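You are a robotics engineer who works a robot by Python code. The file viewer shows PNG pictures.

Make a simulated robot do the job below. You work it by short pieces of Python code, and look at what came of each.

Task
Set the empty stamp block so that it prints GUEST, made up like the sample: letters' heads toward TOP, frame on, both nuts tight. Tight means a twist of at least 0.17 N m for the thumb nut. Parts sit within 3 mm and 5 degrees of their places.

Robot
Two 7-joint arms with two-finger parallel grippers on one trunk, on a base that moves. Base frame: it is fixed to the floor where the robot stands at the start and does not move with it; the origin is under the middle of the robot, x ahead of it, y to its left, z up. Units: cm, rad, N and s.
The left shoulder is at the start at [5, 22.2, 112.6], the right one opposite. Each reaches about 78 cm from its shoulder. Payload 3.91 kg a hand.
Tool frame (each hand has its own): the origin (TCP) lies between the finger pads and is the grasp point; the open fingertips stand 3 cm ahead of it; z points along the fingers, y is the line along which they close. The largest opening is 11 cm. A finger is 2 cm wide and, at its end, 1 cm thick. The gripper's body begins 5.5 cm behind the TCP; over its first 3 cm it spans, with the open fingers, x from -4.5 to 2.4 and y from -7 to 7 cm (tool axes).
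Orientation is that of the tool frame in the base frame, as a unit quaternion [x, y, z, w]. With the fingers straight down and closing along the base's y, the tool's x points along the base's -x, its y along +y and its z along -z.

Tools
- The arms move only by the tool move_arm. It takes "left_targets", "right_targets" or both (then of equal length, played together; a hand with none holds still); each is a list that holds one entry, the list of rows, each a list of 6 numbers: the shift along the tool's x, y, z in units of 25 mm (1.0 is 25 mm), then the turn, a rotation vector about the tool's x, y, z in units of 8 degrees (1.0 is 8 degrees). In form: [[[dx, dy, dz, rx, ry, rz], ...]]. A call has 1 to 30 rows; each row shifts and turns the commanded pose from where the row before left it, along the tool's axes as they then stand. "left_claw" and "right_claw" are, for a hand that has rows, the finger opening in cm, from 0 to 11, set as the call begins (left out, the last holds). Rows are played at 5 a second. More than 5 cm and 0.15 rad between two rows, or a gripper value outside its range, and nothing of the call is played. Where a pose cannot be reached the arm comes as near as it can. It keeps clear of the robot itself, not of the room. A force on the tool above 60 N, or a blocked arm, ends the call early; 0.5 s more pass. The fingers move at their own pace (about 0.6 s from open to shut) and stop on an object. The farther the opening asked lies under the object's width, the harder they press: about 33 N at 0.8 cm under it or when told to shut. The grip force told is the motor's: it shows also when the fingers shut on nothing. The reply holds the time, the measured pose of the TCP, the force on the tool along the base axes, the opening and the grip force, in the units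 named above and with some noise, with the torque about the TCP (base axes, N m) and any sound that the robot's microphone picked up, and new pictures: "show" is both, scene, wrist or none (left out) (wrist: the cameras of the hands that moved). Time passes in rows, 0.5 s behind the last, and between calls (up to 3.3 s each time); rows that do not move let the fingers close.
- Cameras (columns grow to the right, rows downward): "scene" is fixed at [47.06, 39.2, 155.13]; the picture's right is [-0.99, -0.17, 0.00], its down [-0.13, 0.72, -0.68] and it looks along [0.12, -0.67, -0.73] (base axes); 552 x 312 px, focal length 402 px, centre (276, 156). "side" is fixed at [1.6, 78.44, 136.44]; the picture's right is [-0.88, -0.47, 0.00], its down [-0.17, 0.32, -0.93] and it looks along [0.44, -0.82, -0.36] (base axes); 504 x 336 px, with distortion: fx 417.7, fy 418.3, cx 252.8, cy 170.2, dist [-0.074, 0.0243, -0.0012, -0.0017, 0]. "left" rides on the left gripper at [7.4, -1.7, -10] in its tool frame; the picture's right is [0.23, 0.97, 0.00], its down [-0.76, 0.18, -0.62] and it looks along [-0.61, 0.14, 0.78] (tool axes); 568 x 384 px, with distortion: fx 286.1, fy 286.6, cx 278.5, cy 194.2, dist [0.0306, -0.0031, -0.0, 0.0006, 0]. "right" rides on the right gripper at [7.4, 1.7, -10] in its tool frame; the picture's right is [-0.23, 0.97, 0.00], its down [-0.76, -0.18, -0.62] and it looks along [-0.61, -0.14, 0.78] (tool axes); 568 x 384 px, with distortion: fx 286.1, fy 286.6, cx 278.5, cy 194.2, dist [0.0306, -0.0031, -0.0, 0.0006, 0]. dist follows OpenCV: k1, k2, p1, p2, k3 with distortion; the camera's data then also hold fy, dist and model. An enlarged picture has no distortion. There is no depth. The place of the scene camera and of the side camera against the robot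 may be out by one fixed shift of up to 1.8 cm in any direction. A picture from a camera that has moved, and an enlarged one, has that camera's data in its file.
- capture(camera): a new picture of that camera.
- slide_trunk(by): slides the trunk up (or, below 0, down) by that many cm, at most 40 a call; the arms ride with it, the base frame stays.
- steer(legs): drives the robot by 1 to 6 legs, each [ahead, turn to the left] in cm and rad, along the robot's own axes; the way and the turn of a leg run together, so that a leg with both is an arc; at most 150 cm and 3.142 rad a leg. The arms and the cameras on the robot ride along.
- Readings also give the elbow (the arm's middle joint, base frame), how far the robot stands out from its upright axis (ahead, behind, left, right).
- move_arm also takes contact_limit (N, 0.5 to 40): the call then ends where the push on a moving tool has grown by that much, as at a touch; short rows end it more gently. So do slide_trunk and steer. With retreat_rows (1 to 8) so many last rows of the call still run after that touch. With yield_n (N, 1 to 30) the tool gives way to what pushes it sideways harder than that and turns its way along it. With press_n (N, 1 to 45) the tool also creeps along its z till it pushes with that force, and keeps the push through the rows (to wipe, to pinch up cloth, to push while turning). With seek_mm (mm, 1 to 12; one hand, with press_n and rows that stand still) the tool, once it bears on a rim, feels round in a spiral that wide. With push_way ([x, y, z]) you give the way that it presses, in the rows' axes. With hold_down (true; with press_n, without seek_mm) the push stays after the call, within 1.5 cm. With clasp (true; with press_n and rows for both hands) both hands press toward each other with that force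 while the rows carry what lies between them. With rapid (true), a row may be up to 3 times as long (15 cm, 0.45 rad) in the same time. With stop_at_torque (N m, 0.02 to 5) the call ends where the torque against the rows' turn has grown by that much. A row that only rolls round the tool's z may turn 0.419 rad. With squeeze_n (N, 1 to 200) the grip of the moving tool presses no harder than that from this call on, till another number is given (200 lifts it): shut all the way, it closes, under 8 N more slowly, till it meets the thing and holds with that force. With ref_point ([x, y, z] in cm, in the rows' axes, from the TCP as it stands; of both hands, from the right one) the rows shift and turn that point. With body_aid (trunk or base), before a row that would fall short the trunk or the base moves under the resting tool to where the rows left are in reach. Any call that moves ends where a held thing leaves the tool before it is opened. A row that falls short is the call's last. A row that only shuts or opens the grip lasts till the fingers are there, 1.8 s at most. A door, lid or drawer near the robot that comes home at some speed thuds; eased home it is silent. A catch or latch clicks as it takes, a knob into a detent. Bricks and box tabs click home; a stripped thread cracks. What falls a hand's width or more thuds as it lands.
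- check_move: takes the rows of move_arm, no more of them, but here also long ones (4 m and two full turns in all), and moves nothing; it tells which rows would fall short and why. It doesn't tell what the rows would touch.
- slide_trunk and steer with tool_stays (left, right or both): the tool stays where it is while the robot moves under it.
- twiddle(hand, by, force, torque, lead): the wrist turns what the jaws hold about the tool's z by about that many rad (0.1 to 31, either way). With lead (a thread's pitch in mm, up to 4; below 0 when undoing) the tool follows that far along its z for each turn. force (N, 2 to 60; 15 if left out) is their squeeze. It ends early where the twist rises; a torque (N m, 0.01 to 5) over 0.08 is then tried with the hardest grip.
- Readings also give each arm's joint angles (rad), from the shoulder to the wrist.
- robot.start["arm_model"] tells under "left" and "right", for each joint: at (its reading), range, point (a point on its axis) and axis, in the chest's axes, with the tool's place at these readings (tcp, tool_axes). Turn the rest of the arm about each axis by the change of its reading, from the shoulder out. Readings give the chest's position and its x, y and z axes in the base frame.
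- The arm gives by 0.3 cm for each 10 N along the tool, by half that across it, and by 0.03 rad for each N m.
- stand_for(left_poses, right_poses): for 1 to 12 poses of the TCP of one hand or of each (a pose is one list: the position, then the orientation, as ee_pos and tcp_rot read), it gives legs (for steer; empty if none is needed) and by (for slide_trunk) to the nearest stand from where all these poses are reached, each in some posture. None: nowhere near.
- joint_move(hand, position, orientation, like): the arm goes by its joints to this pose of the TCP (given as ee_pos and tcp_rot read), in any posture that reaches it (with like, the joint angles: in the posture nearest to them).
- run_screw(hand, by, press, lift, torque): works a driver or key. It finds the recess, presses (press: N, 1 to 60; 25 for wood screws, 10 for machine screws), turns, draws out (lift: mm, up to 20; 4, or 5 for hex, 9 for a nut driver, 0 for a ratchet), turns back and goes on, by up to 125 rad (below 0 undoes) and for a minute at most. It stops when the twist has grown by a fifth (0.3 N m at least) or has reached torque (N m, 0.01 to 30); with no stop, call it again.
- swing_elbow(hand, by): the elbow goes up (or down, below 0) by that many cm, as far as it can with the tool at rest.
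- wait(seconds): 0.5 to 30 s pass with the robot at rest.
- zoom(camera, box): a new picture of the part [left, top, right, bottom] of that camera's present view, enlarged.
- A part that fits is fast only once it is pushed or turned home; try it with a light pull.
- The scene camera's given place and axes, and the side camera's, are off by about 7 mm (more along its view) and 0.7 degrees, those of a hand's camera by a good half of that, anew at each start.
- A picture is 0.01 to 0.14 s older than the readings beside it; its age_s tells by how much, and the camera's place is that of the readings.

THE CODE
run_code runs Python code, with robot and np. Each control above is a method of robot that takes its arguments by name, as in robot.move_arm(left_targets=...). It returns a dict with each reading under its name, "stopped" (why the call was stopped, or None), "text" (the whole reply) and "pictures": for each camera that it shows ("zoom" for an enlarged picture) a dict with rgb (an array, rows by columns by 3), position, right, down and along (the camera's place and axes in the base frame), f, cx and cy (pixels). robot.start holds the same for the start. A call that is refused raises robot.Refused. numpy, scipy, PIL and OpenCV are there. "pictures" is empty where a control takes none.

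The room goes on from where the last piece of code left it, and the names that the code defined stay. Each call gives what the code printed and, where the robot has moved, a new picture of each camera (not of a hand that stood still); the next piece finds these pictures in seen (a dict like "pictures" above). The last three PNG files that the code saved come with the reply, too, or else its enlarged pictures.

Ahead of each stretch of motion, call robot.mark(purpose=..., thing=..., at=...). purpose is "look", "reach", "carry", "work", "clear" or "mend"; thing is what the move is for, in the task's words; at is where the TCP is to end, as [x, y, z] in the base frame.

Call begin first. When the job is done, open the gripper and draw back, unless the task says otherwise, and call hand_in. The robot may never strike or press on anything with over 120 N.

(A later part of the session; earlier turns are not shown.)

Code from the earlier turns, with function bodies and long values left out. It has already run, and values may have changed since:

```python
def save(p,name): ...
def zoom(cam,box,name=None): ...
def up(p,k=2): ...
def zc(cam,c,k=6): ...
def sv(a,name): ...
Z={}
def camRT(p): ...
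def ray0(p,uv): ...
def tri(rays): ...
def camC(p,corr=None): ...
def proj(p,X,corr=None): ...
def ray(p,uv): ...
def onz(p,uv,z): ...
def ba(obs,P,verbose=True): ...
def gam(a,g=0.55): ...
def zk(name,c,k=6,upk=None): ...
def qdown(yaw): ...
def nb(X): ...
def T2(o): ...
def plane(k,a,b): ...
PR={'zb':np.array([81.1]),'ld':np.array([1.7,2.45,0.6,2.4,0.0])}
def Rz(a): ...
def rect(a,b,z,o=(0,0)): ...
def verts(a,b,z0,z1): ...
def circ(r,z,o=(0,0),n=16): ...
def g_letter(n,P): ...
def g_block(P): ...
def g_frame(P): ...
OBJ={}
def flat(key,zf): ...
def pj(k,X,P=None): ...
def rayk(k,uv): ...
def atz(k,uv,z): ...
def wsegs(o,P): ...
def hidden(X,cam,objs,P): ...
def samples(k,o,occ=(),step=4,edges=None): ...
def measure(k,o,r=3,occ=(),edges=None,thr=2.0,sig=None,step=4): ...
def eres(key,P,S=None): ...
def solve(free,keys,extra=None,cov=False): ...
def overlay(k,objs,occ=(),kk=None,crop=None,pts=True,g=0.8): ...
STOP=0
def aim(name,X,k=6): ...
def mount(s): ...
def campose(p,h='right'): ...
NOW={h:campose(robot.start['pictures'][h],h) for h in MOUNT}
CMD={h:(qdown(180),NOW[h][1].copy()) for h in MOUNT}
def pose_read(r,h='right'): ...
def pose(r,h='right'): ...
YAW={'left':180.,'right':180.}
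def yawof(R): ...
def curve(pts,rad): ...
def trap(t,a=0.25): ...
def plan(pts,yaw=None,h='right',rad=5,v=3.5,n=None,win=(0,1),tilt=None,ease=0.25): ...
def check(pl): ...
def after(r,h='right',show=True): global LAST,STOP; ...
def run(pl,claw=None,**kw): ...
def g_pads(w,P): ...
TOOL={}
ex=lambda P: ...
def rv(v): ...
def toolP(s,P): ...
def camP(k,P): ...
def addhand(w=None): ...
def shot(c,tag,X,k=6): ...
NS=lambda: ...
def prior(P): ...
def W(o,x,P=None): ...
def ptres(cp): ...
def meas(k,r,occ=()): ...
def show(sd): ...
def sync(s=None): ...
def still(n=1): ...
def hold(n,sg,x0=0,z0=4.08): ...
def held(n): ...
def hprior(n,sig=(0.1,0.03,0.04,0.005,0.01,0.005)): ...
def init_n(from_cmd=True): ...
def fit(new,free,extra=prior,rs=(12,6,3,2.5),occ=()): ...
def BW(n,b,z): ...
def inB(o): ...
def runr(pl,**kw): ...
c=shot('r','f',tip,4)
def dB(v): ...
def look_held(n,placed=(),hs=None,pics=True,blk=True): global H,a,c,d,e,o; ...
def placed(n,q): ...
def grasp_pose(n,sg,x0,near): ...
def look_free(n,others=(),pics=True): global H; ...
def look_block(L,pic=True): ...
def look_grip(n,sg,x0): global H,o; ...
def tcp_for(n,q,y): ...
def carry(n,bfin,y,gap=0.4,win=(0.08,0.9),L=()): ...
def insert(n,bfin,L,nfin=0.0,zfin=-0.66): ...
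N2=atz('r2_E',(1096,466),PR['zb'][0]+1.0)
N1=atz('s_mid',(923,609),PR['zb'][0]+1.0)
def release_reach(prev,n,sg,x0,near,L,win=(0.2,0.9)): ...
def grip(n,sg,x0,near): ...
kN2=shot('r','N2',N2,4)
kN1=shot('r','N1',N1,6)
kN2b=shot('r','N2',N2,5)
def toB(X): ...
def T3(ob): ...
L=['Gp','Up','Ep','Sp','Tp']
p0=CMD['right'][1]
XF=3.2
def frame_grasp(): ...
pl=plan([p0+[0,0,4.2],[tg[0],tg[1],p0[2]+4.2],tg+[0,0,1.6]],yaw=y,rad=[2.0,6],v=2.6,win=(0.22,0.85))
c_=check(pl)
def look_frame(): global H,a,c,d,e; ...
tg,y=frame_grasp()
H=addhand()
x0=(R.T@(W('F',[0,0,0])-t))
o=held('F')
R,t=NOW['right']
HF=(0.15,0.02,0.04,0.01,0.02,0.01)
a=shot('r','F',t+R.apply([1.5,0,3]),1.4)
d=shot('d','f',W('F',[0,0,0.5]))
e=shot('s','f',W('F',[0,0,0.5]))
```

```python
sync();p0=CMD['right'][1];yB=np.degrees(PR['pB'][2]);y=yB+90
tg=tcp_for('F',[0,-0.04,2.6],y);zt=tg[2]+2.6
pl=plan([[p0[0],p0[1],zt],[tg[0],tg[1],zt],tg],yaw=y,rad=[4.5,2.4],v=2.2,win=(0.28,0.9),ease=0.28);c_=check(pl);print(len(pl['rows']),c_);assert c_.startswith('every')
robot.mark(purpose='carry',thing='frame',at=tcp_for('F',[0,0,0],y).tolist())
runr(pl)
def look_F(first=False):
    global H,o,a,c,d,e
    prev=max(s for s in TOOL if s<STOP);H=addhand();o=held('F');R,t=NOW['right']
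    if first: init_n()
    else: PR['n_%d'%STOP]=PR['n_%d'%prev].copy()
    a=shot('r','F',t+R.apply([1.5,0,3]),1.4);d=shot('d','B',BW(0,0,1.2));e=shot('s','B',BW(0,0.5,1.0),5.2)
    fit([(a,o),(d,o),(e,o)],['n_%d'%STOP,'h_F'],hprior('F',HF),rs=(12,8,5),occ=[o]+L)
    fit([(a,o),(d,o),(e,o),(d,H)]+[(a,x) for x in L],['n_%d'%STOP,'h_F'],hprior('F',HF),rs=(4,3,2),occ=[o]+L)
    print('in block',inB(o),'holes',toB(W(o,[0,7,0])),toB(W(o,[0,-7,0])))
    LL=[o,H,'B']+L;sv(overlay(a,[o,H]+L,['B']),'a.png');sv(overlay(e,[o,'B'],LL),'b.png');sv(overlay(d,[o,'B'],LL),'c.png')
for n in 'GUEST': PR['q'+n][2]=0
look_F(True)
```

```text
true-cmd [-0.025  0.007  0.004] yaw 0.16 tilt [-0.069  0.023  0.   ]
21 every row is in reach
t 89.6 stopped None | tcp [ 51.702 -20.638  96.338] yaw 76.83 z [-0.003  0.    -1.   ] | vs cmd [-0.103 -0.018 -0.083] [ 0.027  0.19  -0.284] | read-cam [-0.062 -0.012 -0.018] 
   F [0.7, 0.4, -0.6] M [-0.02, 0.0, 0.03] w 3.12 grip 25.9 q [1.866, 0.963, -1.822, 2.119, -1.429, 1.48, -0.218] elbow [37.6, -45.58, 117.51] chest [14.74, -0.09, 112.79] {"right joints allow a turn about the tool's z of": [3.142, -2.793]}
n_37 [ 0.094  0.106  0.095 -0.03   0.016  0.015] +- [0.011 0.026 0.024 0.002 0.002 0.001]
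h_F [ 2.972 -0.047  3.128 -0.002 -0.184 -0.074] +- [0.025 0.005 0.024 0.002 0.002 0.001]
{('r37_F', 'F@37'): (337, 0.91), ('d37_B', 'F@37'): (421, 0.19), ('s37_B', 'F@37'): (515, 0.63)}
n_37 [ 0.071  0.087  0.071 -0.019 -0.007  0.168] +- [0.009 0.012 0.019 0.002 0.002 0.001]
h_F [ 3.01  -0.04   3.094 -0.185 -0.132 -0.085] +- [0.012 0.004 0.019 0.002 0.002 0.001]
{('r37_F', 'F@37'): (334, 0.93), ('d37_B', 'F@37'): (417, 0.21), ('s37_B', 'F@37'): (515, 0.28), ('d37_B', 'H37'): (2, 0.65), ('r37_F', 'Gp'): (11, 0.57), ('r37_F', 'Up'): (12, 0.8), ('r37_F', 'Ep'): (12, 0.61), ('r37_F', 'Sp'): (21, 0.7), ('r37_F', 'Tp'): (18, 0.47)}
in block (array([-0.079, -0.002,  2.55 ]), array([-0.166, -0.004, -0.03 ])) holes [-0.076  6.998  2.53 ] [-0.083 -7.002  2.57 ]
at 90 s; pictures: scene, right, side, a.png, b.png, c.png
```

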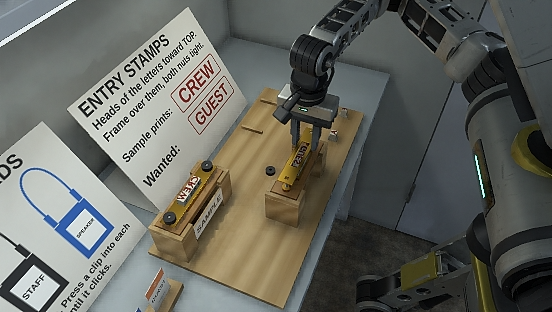

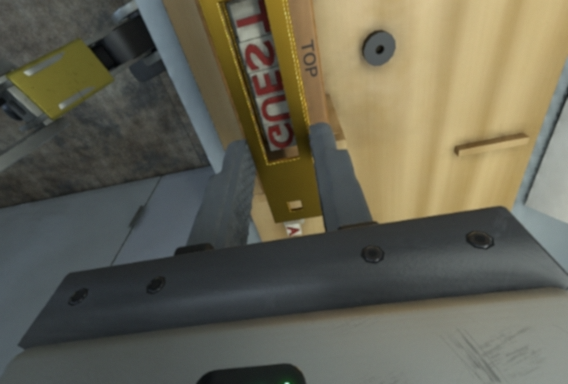

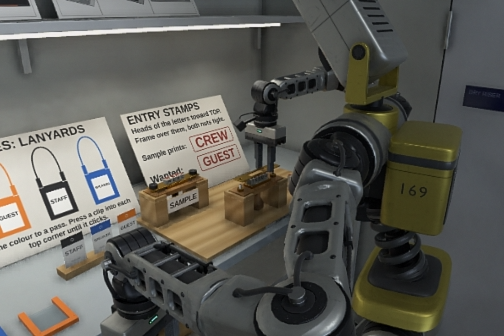

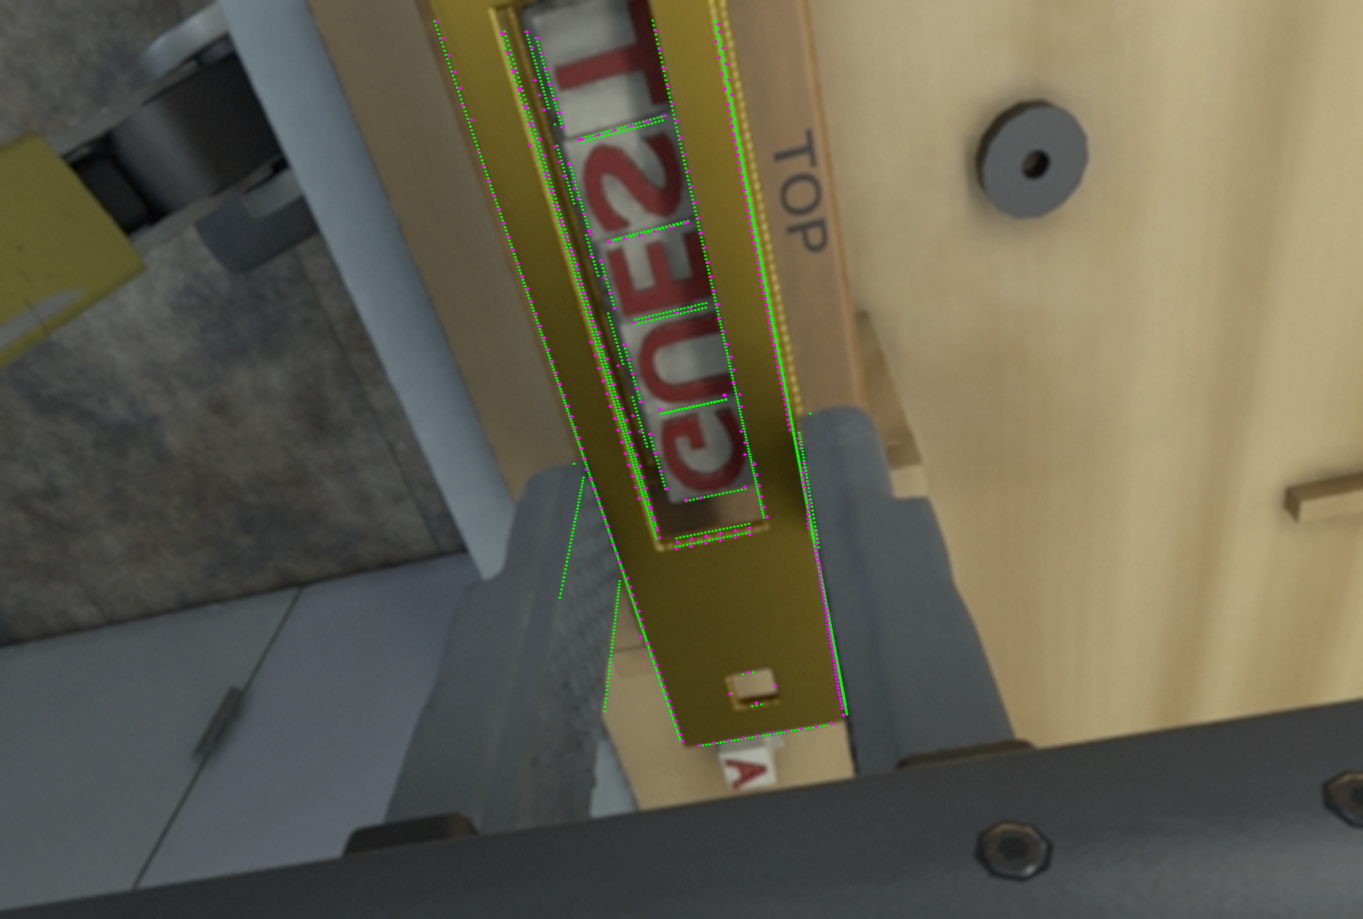

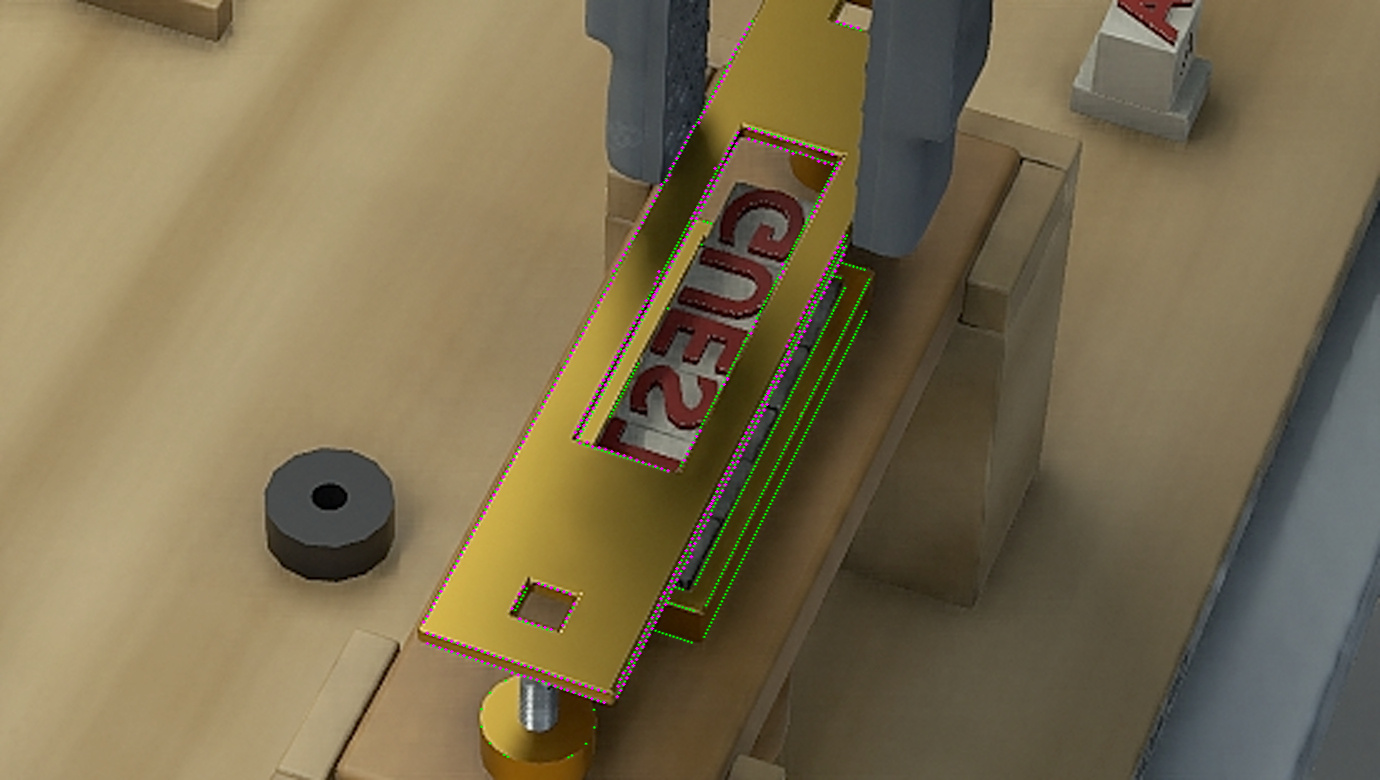

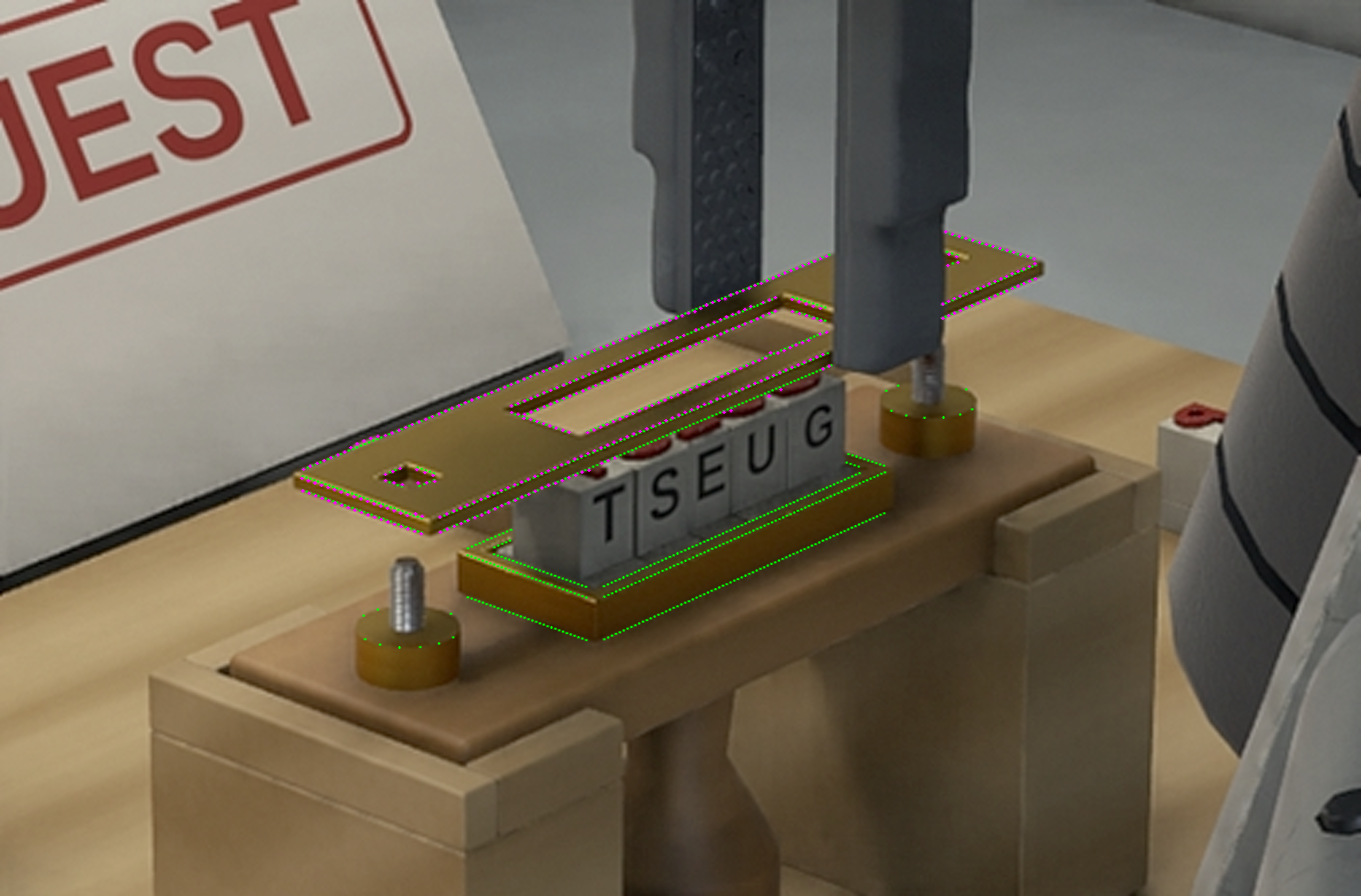

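```python
sync();p0=CMD['right'][1];q,ang=inB(o)
run(plan([p0+dB([0.01-q[0],-0.03-q[1],1.9-q[2]])],n=3),contact_limit=3);look_F()
```

```text
true-cmd [-0.032  0.069 -0.012] yaw -0.12 tilt [ 0.008  0.183 -0.   ]
t 90.5 stopped None | tcp [ 51.918 -20.699  95.803] yaw 76.88 z [-0.002  0.001 -1.   ] | vs cmd [ 0.064 -0.101  0.044] [ 0.037  0.131 -0.12 ] | read-cam [-0.018  0.009 -0.133] 
   F [-0.1, 0.1, -1.1] M [-0.03, -0.02, 0.0] w 3.12 grip 26.3 q [1.852, 0.963, -1.827, 2.114, -1.443, 1.47, -0.223] elbow [37.67, -45.89, 117.55] chest [14.75, -0.09, 112.79] {"right joints allow a turn about the tool's z of": [3.142, -2.793]}
n_38 [ 0.043  0.046  0.048 -0.032  0.02   0.022] +- [0.011 0.027 0.024 0.002 0.002 0.001]
h_F [ 2.986 -0.059  3.113  0.033 -0.14  -0.186] +- [0.026 0.005 0.025 0.002 0.002 0.001]
{('r38_F', 'F@38'): (324, 0.79), ('d38_B', 'F@38'): (426, 0.18), ('s38_B', 'F@38'): (515, 0.42)}
n_38 [ 0.03   0.022  0.029 -0.03   0.017  0.041] +- [0.008 0.011 0.018 0.002 0.002 0.001]
h_F [ 3.018 -0.06   3.089 -0.062 -0.124 -0.217] +- [0.011 0.004 0.019 0.002 0.002 0.001]
{('r38_F', 'F@38'): (331, 0.78), ('d38_B', 'F@38'): (425, 0.18), ('s38_B', 'F@38'): (513, 0.3), ('d38_B', 'H38'): (2, 0.42), ('r38_F', 'Gp'): (11, 1.1), ('r38_F', 'Up'): (16, 1.01), ('r38_F', 'Ep'): (12, 0.76), ('r38_F', 'Sp'): (26, 1.13), ('r38_F', 'Tp'): (12, 0.41)}
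in block (array([ 0.105, -0.077,  1.979]), array([-0.15 ,  0.084,  0.023])) holes [0.102 6.923 1.96 ] [ 0.108 -7.077  1.997]
at 91 s; pictures: scene, right, side, a.png, b.png, c.png
```

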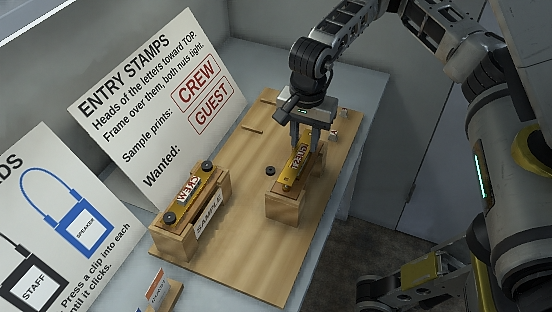

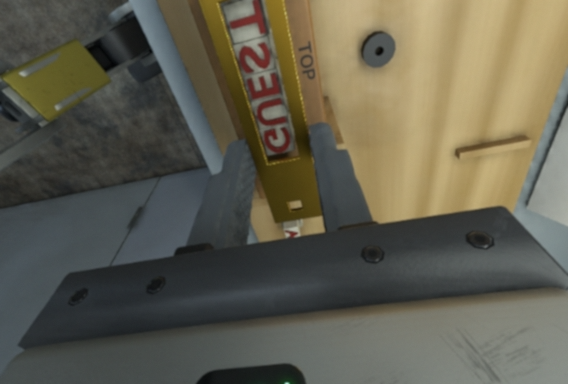

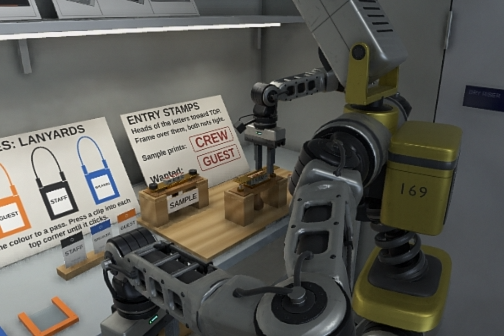

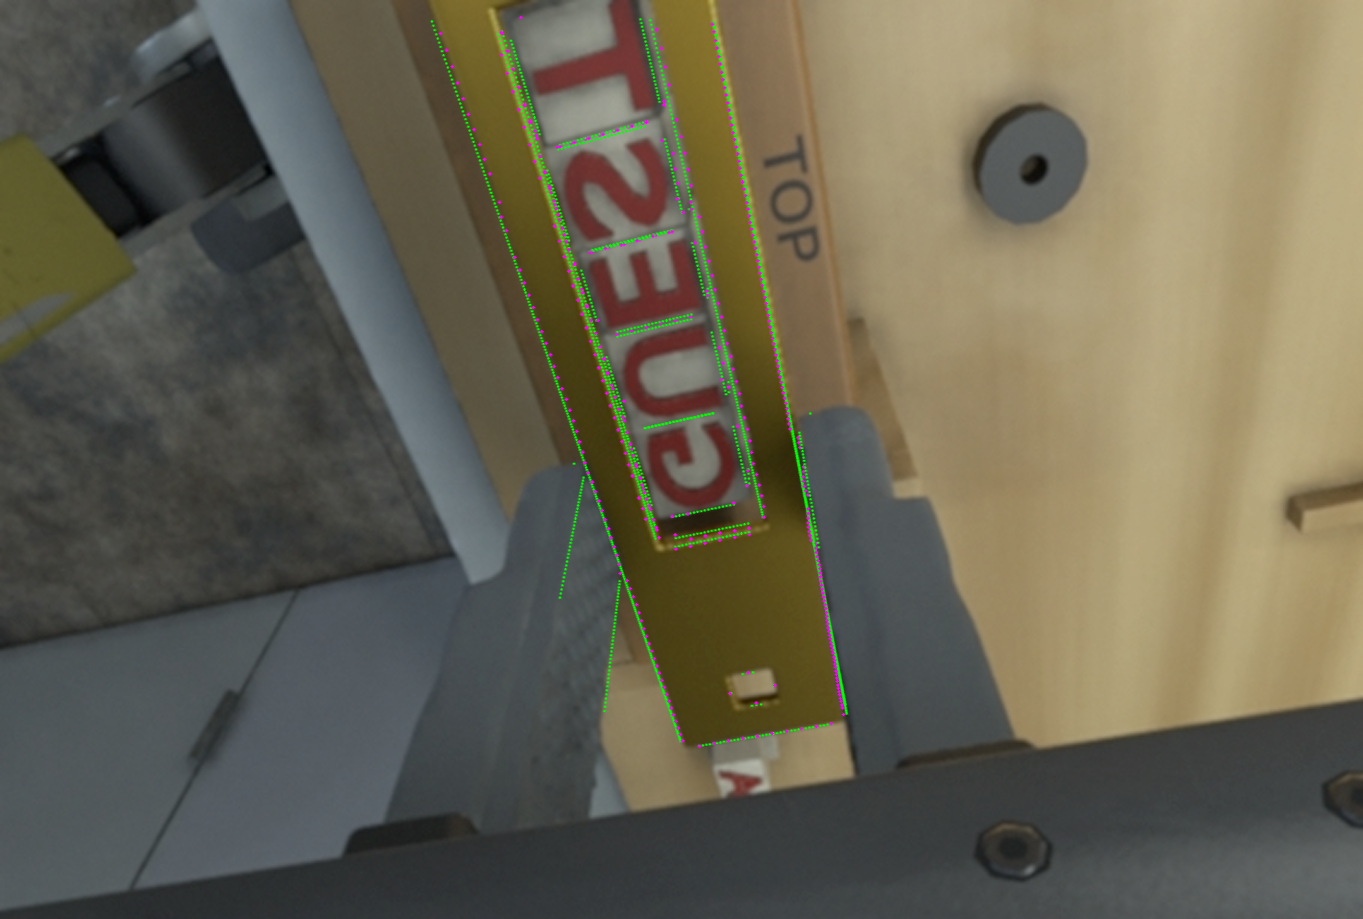

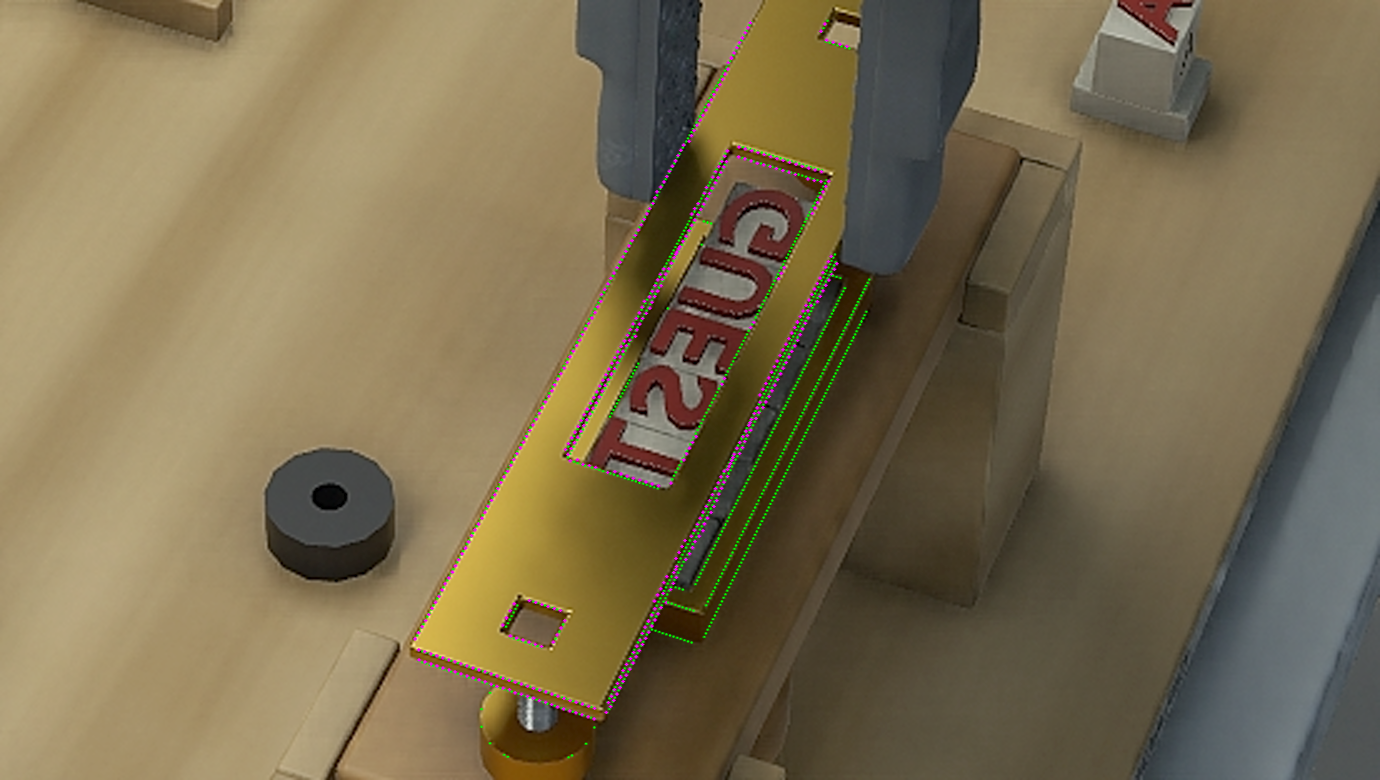

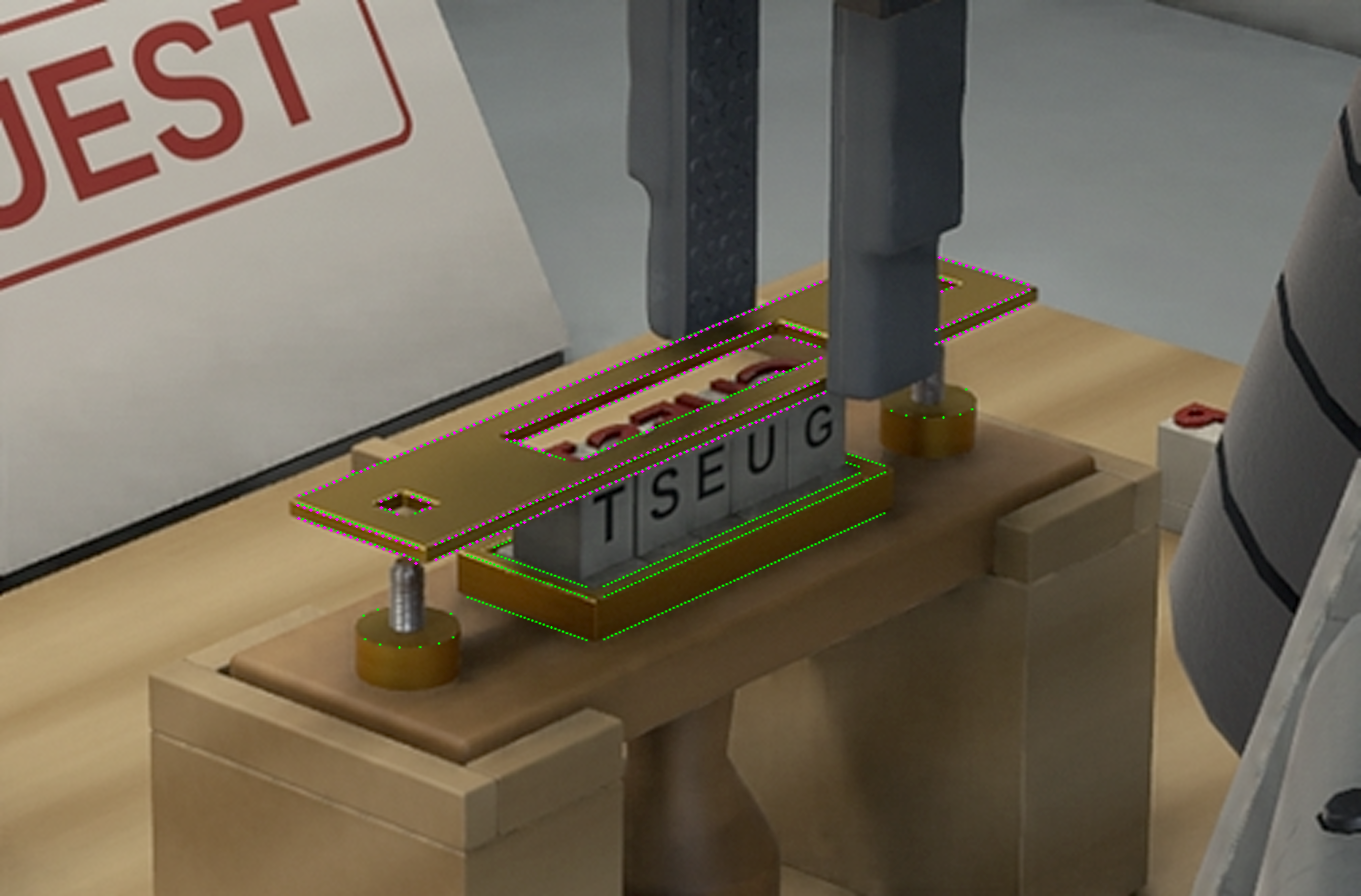

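```python
sync();p0=CMD['right'][1];q,ang=inB(o)
def steps(P,yaw=None):
    R,p=CMD['right'];rows=[]
    for x in P: rows.append(np.r_[R.inv().apply(x-p)/2.5,0,0,0].tolist());p=x
    return dict(h='right',rows=rows,end=(R,p),yaw=YAW['right'])
zs=[1.85,1.72,1.6,1.45,1.28,1.1,0.85,0.55,0.3,0.14,0.03]
r=run(steps([p0+dB([-0.075,0.04,z-q[2]]) for z in zs]),contact_limit=2.5);look_F()
```

```text
true-cmd [ 0.094 -0.079  0.074] yaw -0.08 tilt [ 0.007  0.148 -0.   ]
t 92.9 stopped None | tcp [ 51.622 -20.659  93.842] yaw 76.90 z [-0.002  0.001 -1.   ] | vs cmd [-0.261 -0.038 -0.042] [ 0.041  0.12  -0.024] | read-cam [0.108 0.069 0.018] 
   F [0.5, -0.9, 0.3] M [-0.05, -0.03, -0.03] w 3.12 grip 27.1 q [1.81, 0.962, -1.848, 2.119, -1.494, 1.433, -0.211] elbow [37.81, -45.56, 116.48] chest [14.74, -0.09, 112.8] {"right joints allow a turn about the tool's z of": [3.142, -2.793]}
n_39 [ 0.184  0.02   0.08   0.022 -0.005 -0.003] +- [0.012 0.036 0.028 0.002 0.002 0.001]
h_F [ 3.047 -0.053  3.091 -0.025 -0.09  -0.002] +- [0.035 0.005 0.028 0.003 0.002 0.001]
{('r39_F', 'F@39'): (230, 0.79), ('d39_B', 'F@39'): (300, 0.29), ('s39_B', 'F@39'): (403, 0.23)}
n_39 [ 0.169  0.008  0.036 -0.038 -0.017  0.152] +- [0.007 0.008 0.018 0.002 0.002 0.001]
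h_F [ 3.058 -0.028  3.051  0.19  -0.037  0.175] +- [0.011 0.004 0.02  0.003 0.002 0.001]
{('r39_F', 'F@39'): (228, 0.62), ('d39_B', 'F@39'): (300, 0.29), ('s39_B', 'F@39'): (405, 0.26), ('d39_B', 'H39'): (1, 0.31), ('r39_F', 'Gp'): (17, 0.39), ('r39_F', 'Up'): (13, 0.37), ('r39_F', 'Ep'): (16, 0.66), ('r39_F', 'Sp'): (28, 0.85), ('r39_F', 'Tp'): (30, 0.54)}
in block (array([-0.026, -0.047,  0.062]), array([-0.057,  0.291, -0.242])) holes [0.004 6.953 0.055] [-0.055 -7.047  0.069]
at 93 s; pictures: scene, right, side, a.png, b.png, c.png
```

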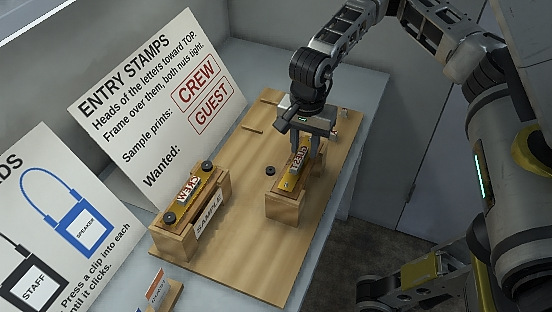

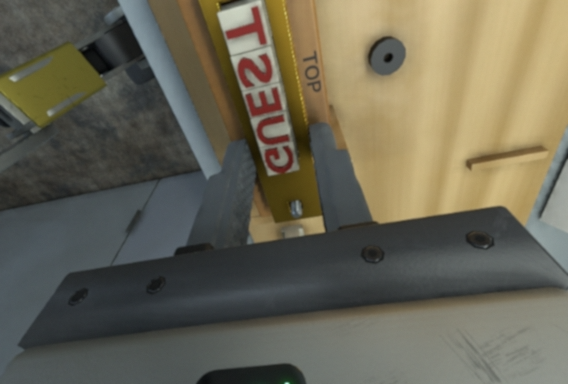

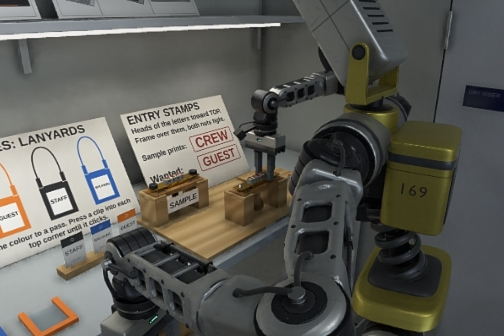

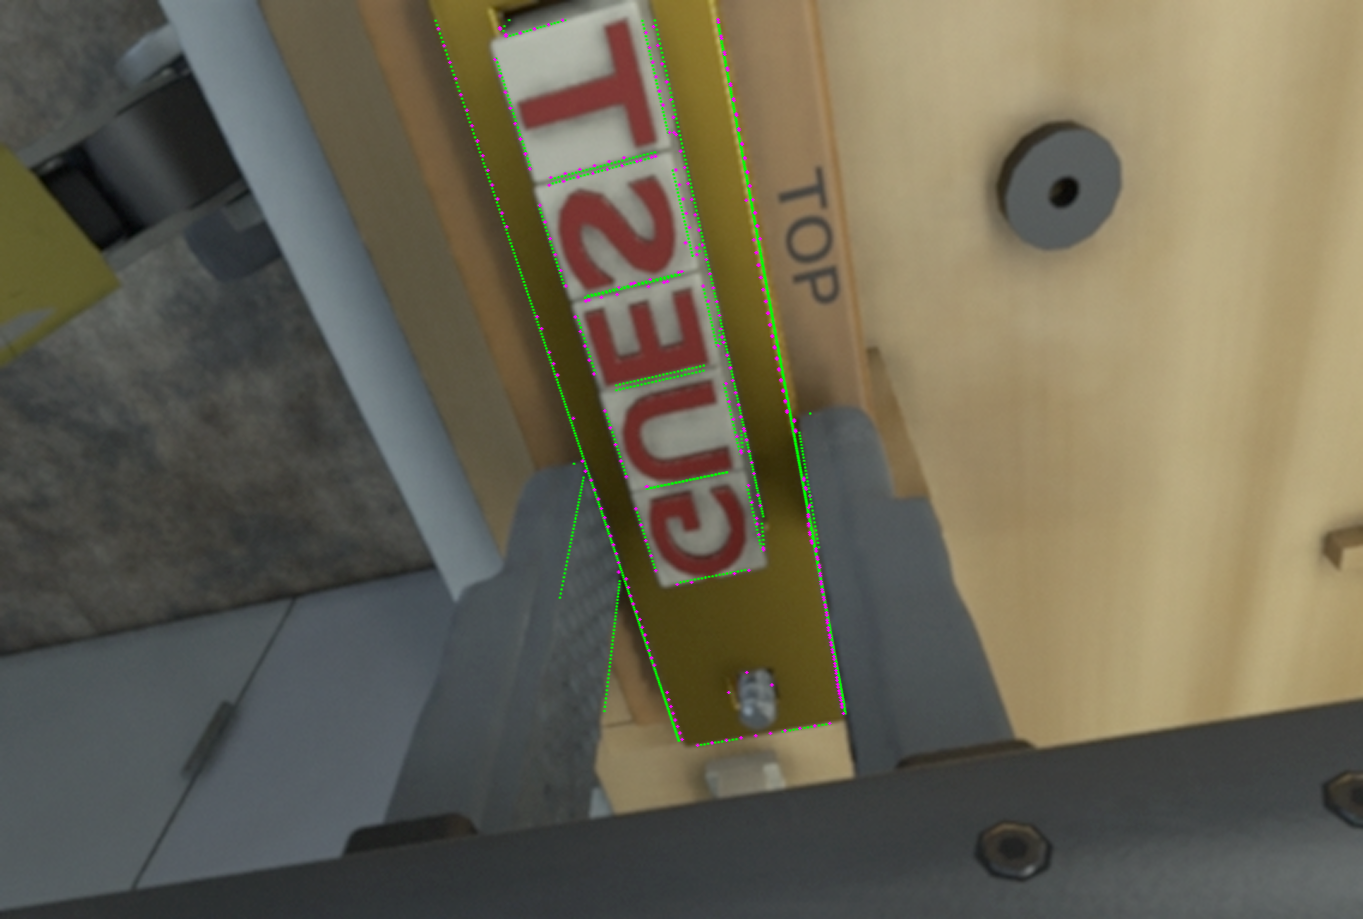

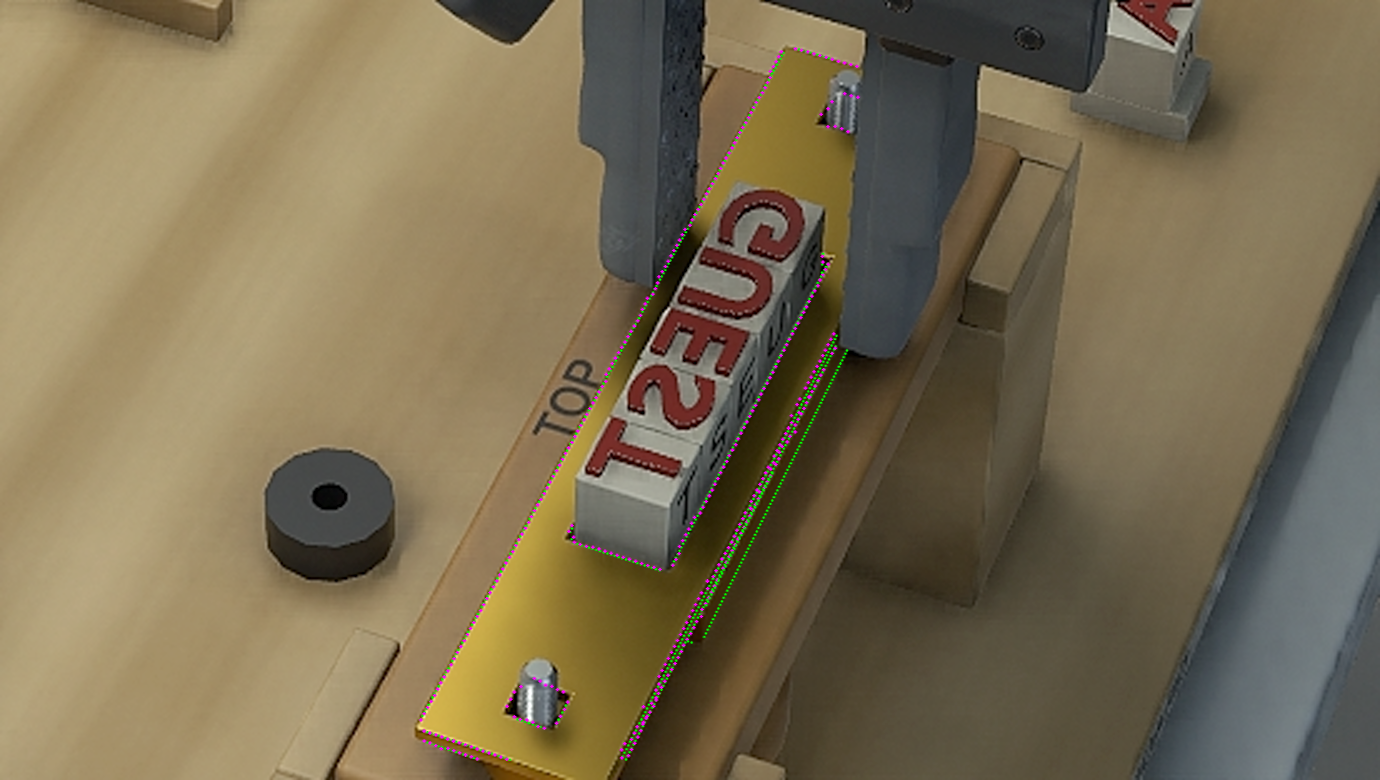

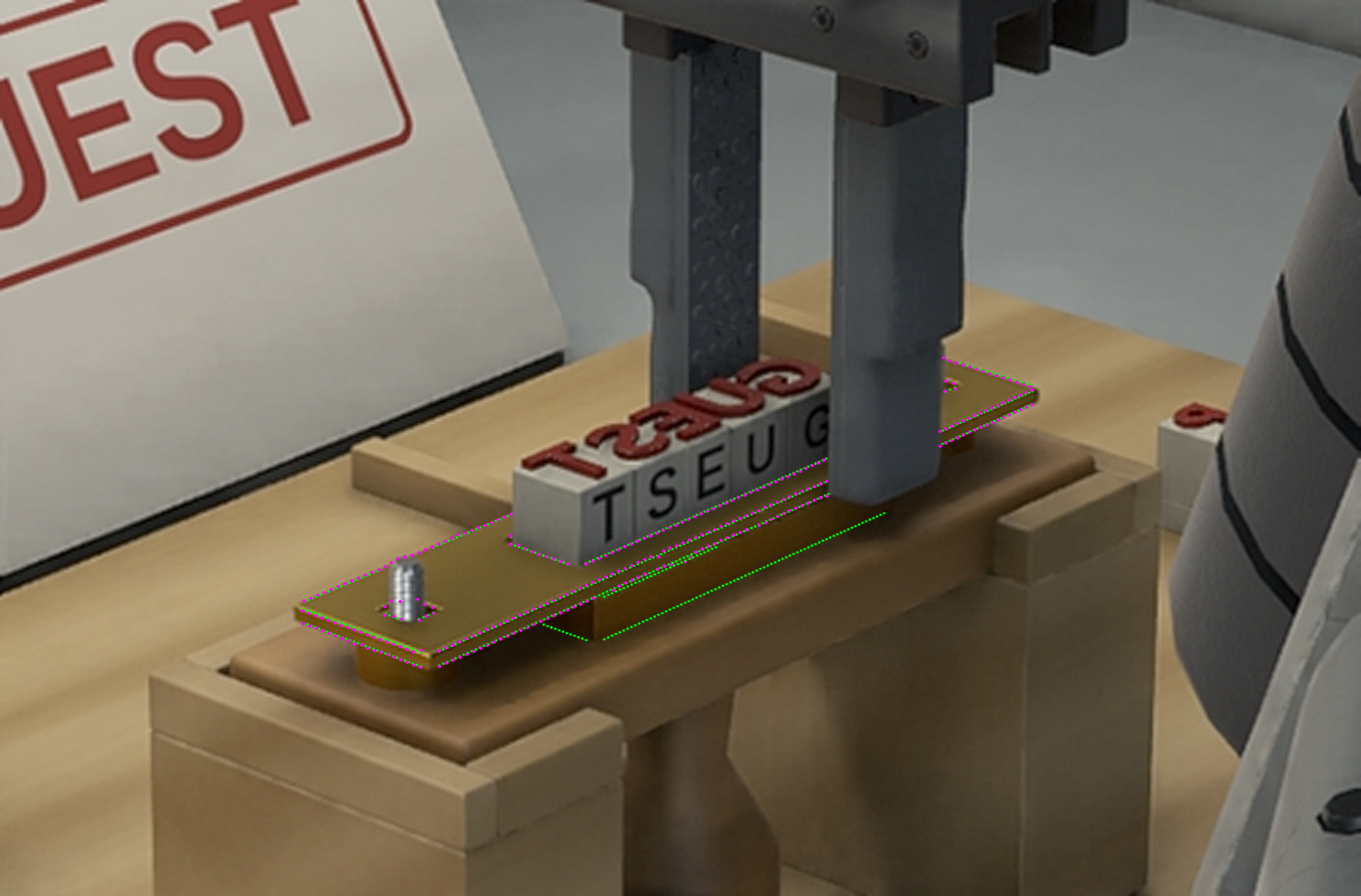

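```python
PR['qF']=np.array([*inB(o)[0][:2],0.]);PR['zF']=np.array([0.03])
def psF(P):
    R,t=OBJ['B'][1](P);q=P['qF'];return R@Rz(q[2]),t+R@np.array([q[0],q[1],P['zF'][0]])
OBJ['Fp']=(g_frame,psF)
PR['nd']=np.array([1.09,1.0,0.3])
def g_nut(P):
    r,h,rh=P['nd'];s=circ(r,h)+circ(rh,h,n=8)+circ(r,0)
    return np.array(s),[([-.97*r*np.cos(a),-.97*r*np.sin(a),0],[.97*r*np.cos(a),.97*r*np.sin(a),h]) for a in np.radians([15,30,45,60,75])]
for n,X in(('N1',N1),('N2',N2)):
    PR['p'+n]=X[:2].copy();OBJ[n]=(g_nut,lambda P,n=n:(np.eye(3),np.array([*P['p'+n],P['zb'][0]])))
k1=shot('r','N1',N1,6);k2=shot('s','N1',N1,6)
fit([(k1,'N1'),(k2,'N1'),(kN1,'N1'),(kN2,'N2'),('r2_E','N2'),(kN2b,'N2')],['nd','pN1','pN2'],rs=(12,7,4,3))
print(toB(W('N1',[0,0,0])),toB(W('N2',[0,0,0])))
sv(np.vstack([np.hstack([overlay(k,[n],kk=kk,crop=450) for k,n,kk in row]) for row in([(k1,'N1',1.5),(k2,'N1',4),(kN1,'N1',1.5)],[(kN2,'N2',1.5),('r2_E','N2',3),(kN2b,'N2',1.5)])]),'a.png')
for uv in[{'s34_B':(848,53),'d34_B':(929,303)},{'s34_B':(522,677),'d34_B':(407,525)}]: X,e_=T3(uv);print('stud top',toB(X),e_)
sv(np.hstack([up(Z['d34_B'],8)[1450:1900,1000:1450],up(Z['s34_B'],8)[2040:2490,1450:1900],up(Z['s9_f'] if False else Z['s17_f'],6)[1050:1500,580:1030]]),'b.png')
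```

```text
nd [1.19  0.994 0.334] +- [0.002 0.005 0.003]
pN1 [ 59.603 -21.936] +- [0.002 0.003]
pN2 [ 72.082 -19.328] +- [0.004 0.003]
{('r39_N1', 'N1'): (141, 0.53), ('s39_N1', 'N1'): (48, 0.22), ('r32_N1', 'N1'): (71, 1.55), ('r17_N2', 'N2'): (70, 0.41), ('r2_E', 'N2'): (34, 0.49), ('r32_N2', 'N2'): (84, 0.54)}
[ 7.906 -2.614 -9.596] [19.49   2.71  -9.596]
stud top [ 0.019 -7.016  1.217] [0.015 0.015]
stud top [0.012 6.995 1.215] [0.016 0.016]
at 93 s; pictures: a.png, b.png
```

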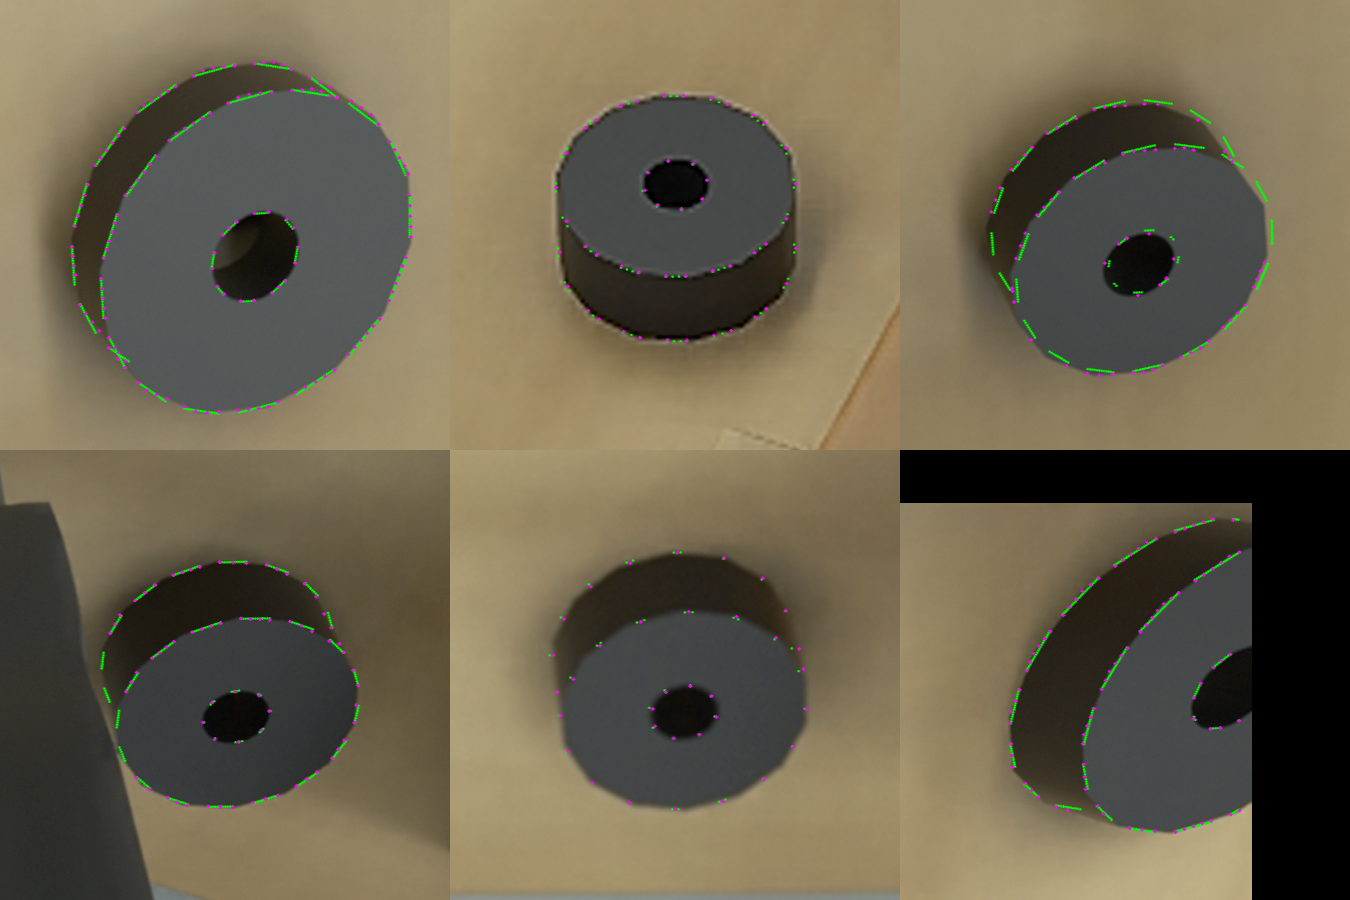

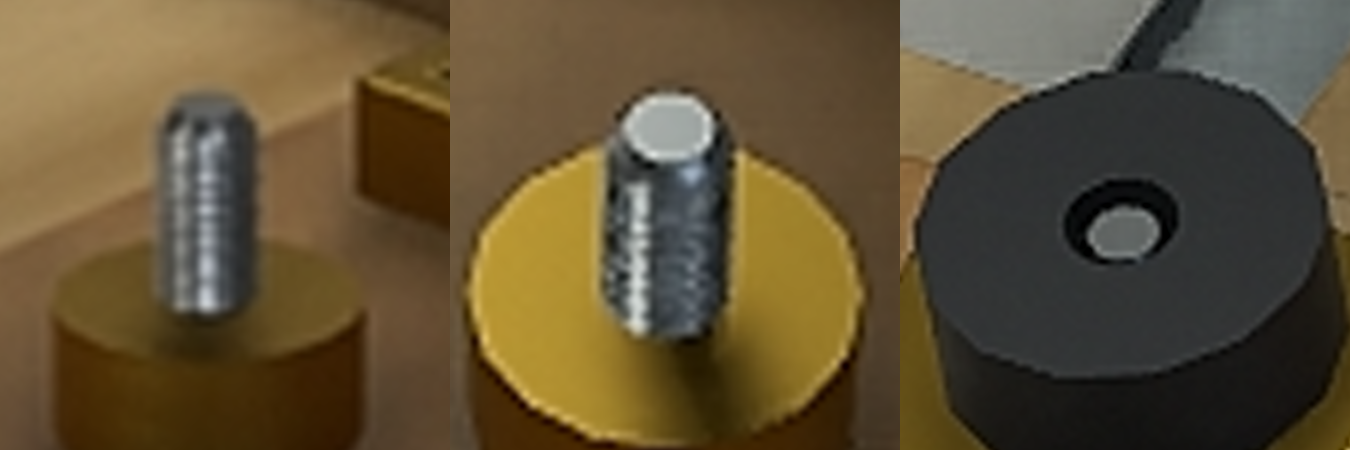

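```python
sync();p0=CMD['right'][1];ZN=3.2
tg=np.array([*PR['pN1'],PR['zb'][0]+ZN]);y=-3
pl=plan([p0+[0,0,4.6],[tg[0],tg[1],p0[2]+4.6],tg+[0,0,2.2]],yaw=y,rad=[2.0,3.8],v=2.2,win=(0.24,0.8));c_=check(pl);print(len(pl['rows']),c_);assert c_.startswith('every')
print(np.c_[[toB(p-[0,0,3]) for p in pl['ps']],pl['yaws']].round(1).tolist())
robot.mark(purpose='clear',thing='frame',at=(p0+[0,0,3]).tolist())
run(still(1),claw=4.1)
robot.mark(purpose='reach',thing='first thumb nut',at=tg.tolist())
runr(pl);look_free('N1');sync()
def look_top():
    addhand();e=shot('s','B',BW(0,0.5,0.3),5);d=shot('d','B',BW(0,0,0.5));LL=L+['B','Fp']
    fit([(e,'Fp'),(d,'Fp')],['qF','zF'],occ=LL,rs=(8,5,4))
    sv(overlay(e,['Fp']+L,LL),'b.png');sv(overlay(d,['Fp']+L,LL),'c.png')
look_top()
```

```text
true-cmd [-0.092 -0.03  -0.006] yaw 0.13 tilt [ 0.002  0.103 -0.   ]
20 every row is in reach
[[0.0, -3.1, 0.3, 77.1], [0.0, -3.1, 0.7, 77.1], [0.0, -3.1, 1.4, 77.1], [0.0, -3.1, 2.5, 77.1], [0.2, -3.1, 3.8, 76.9], [1.4, -3.0, 4.6, 72.7], [2.8, -2.9, 4.7, 64.6], [4.3, -2.8, 4.7, 56.5], [5.8, -2.7, 4.5, 48.4], [7.0, -2.7, 3.7, 40.3], [7.7, -2.6, 2.4, 32.2], [7.9, -2.6, 1.0, 24.0], [7.9, -2.6, -0.5, 15.9], [7.9, -2.6, -2.0, 7.8], [7.9, -2.6, -3.5, 0.0], [7.9, -2.6, -4.8, -3.0], [7.9, -2.6, -5.9, -3.0], [7.9, -2.6, -6.6, -3.0], [7.9, -2.6, -7.0, -3.0], [7.9, -2.6, -7.2, -3.0]]
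t 93.5 stopped None | tcp [ 51.729 -20.683  93.816] yaw 76.87 z [-0.002  0.    -1.   ] | vs cmd [-0.062 -0.032 -0.063] [ 0.009  0.115 -0.177] | read-cam [ 0.061 -0.037 -0.076] 
   F [-0.3, 0.3, -0.2] M [-0.02, 0.01, 0.0] w 4.09 grip 0.1 q [1.808, 0.962, -1.848, 2.121, -1.496, 1.431, -0.211] elbow [37.81, -45.56, 116.48] chest [14.74, -0.08, 112.79] {'left_mean force': [-0.16, -0.18, 0.19], 'right_mean force': [-0.05, -0.16, -0.04], "right joints allow a turn about the tool's z of": [3.142, -2.793]}
t 97.8 stopped None | tcp [ 59.573 -21.791  86.498] yaw -3.06 z [ 0.    -0.001 -1.   ] | vs cmd [-0.03   0.145 -0.07 ] [-0.048 -0.004 -0.061] | read-cam [ 0.087 -0.109 -0.118] 
   F [-0.4, 0.4, -1.0] M [0.0, -0.01, 0.01] w 4.09 grip 0.1 q [1.677, 0.806, -1.955, 1.751, -1.552, 1.257, 0.977] elbow [41.45, -42.4, 114.47] chest [14.74, -0.09, 112.8] {"right joints allow a turn about the tool's z of": [1.92, -3.84]}
n_41 [ 0.138 -0.097  0.059 -0.012 -0.014  0.   ] +- [0.02  0.011 0.037 0.002 0.002 0.002]
{('r41_N1', 'N1'): (71, 0.43)}
n_41 [ 0.139 -0.097  0.06  -0.012 -0.014  0.   ] +- [0.02  0.011 0.038 0.002 0.002 0.002]
{('r41_N1', 'N1'): (70, 0.43)}
true-cmd [ 0.109  0.049 -0.01 ] yaw -0.06 tilt [-0.061 -0.017 -0.   ]
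qF [-0.017 -0.045 -0.003] +- [0.002 0.004 0.   ]
zF [0.056] +- [0.003]
{('s41_B', 'Fp'): (509, 0.39), ('d41_B', 'Fp'): (321, 0.3)}
at 98 s; pictures: scene, right, side, a.png, b.png, c.png
```

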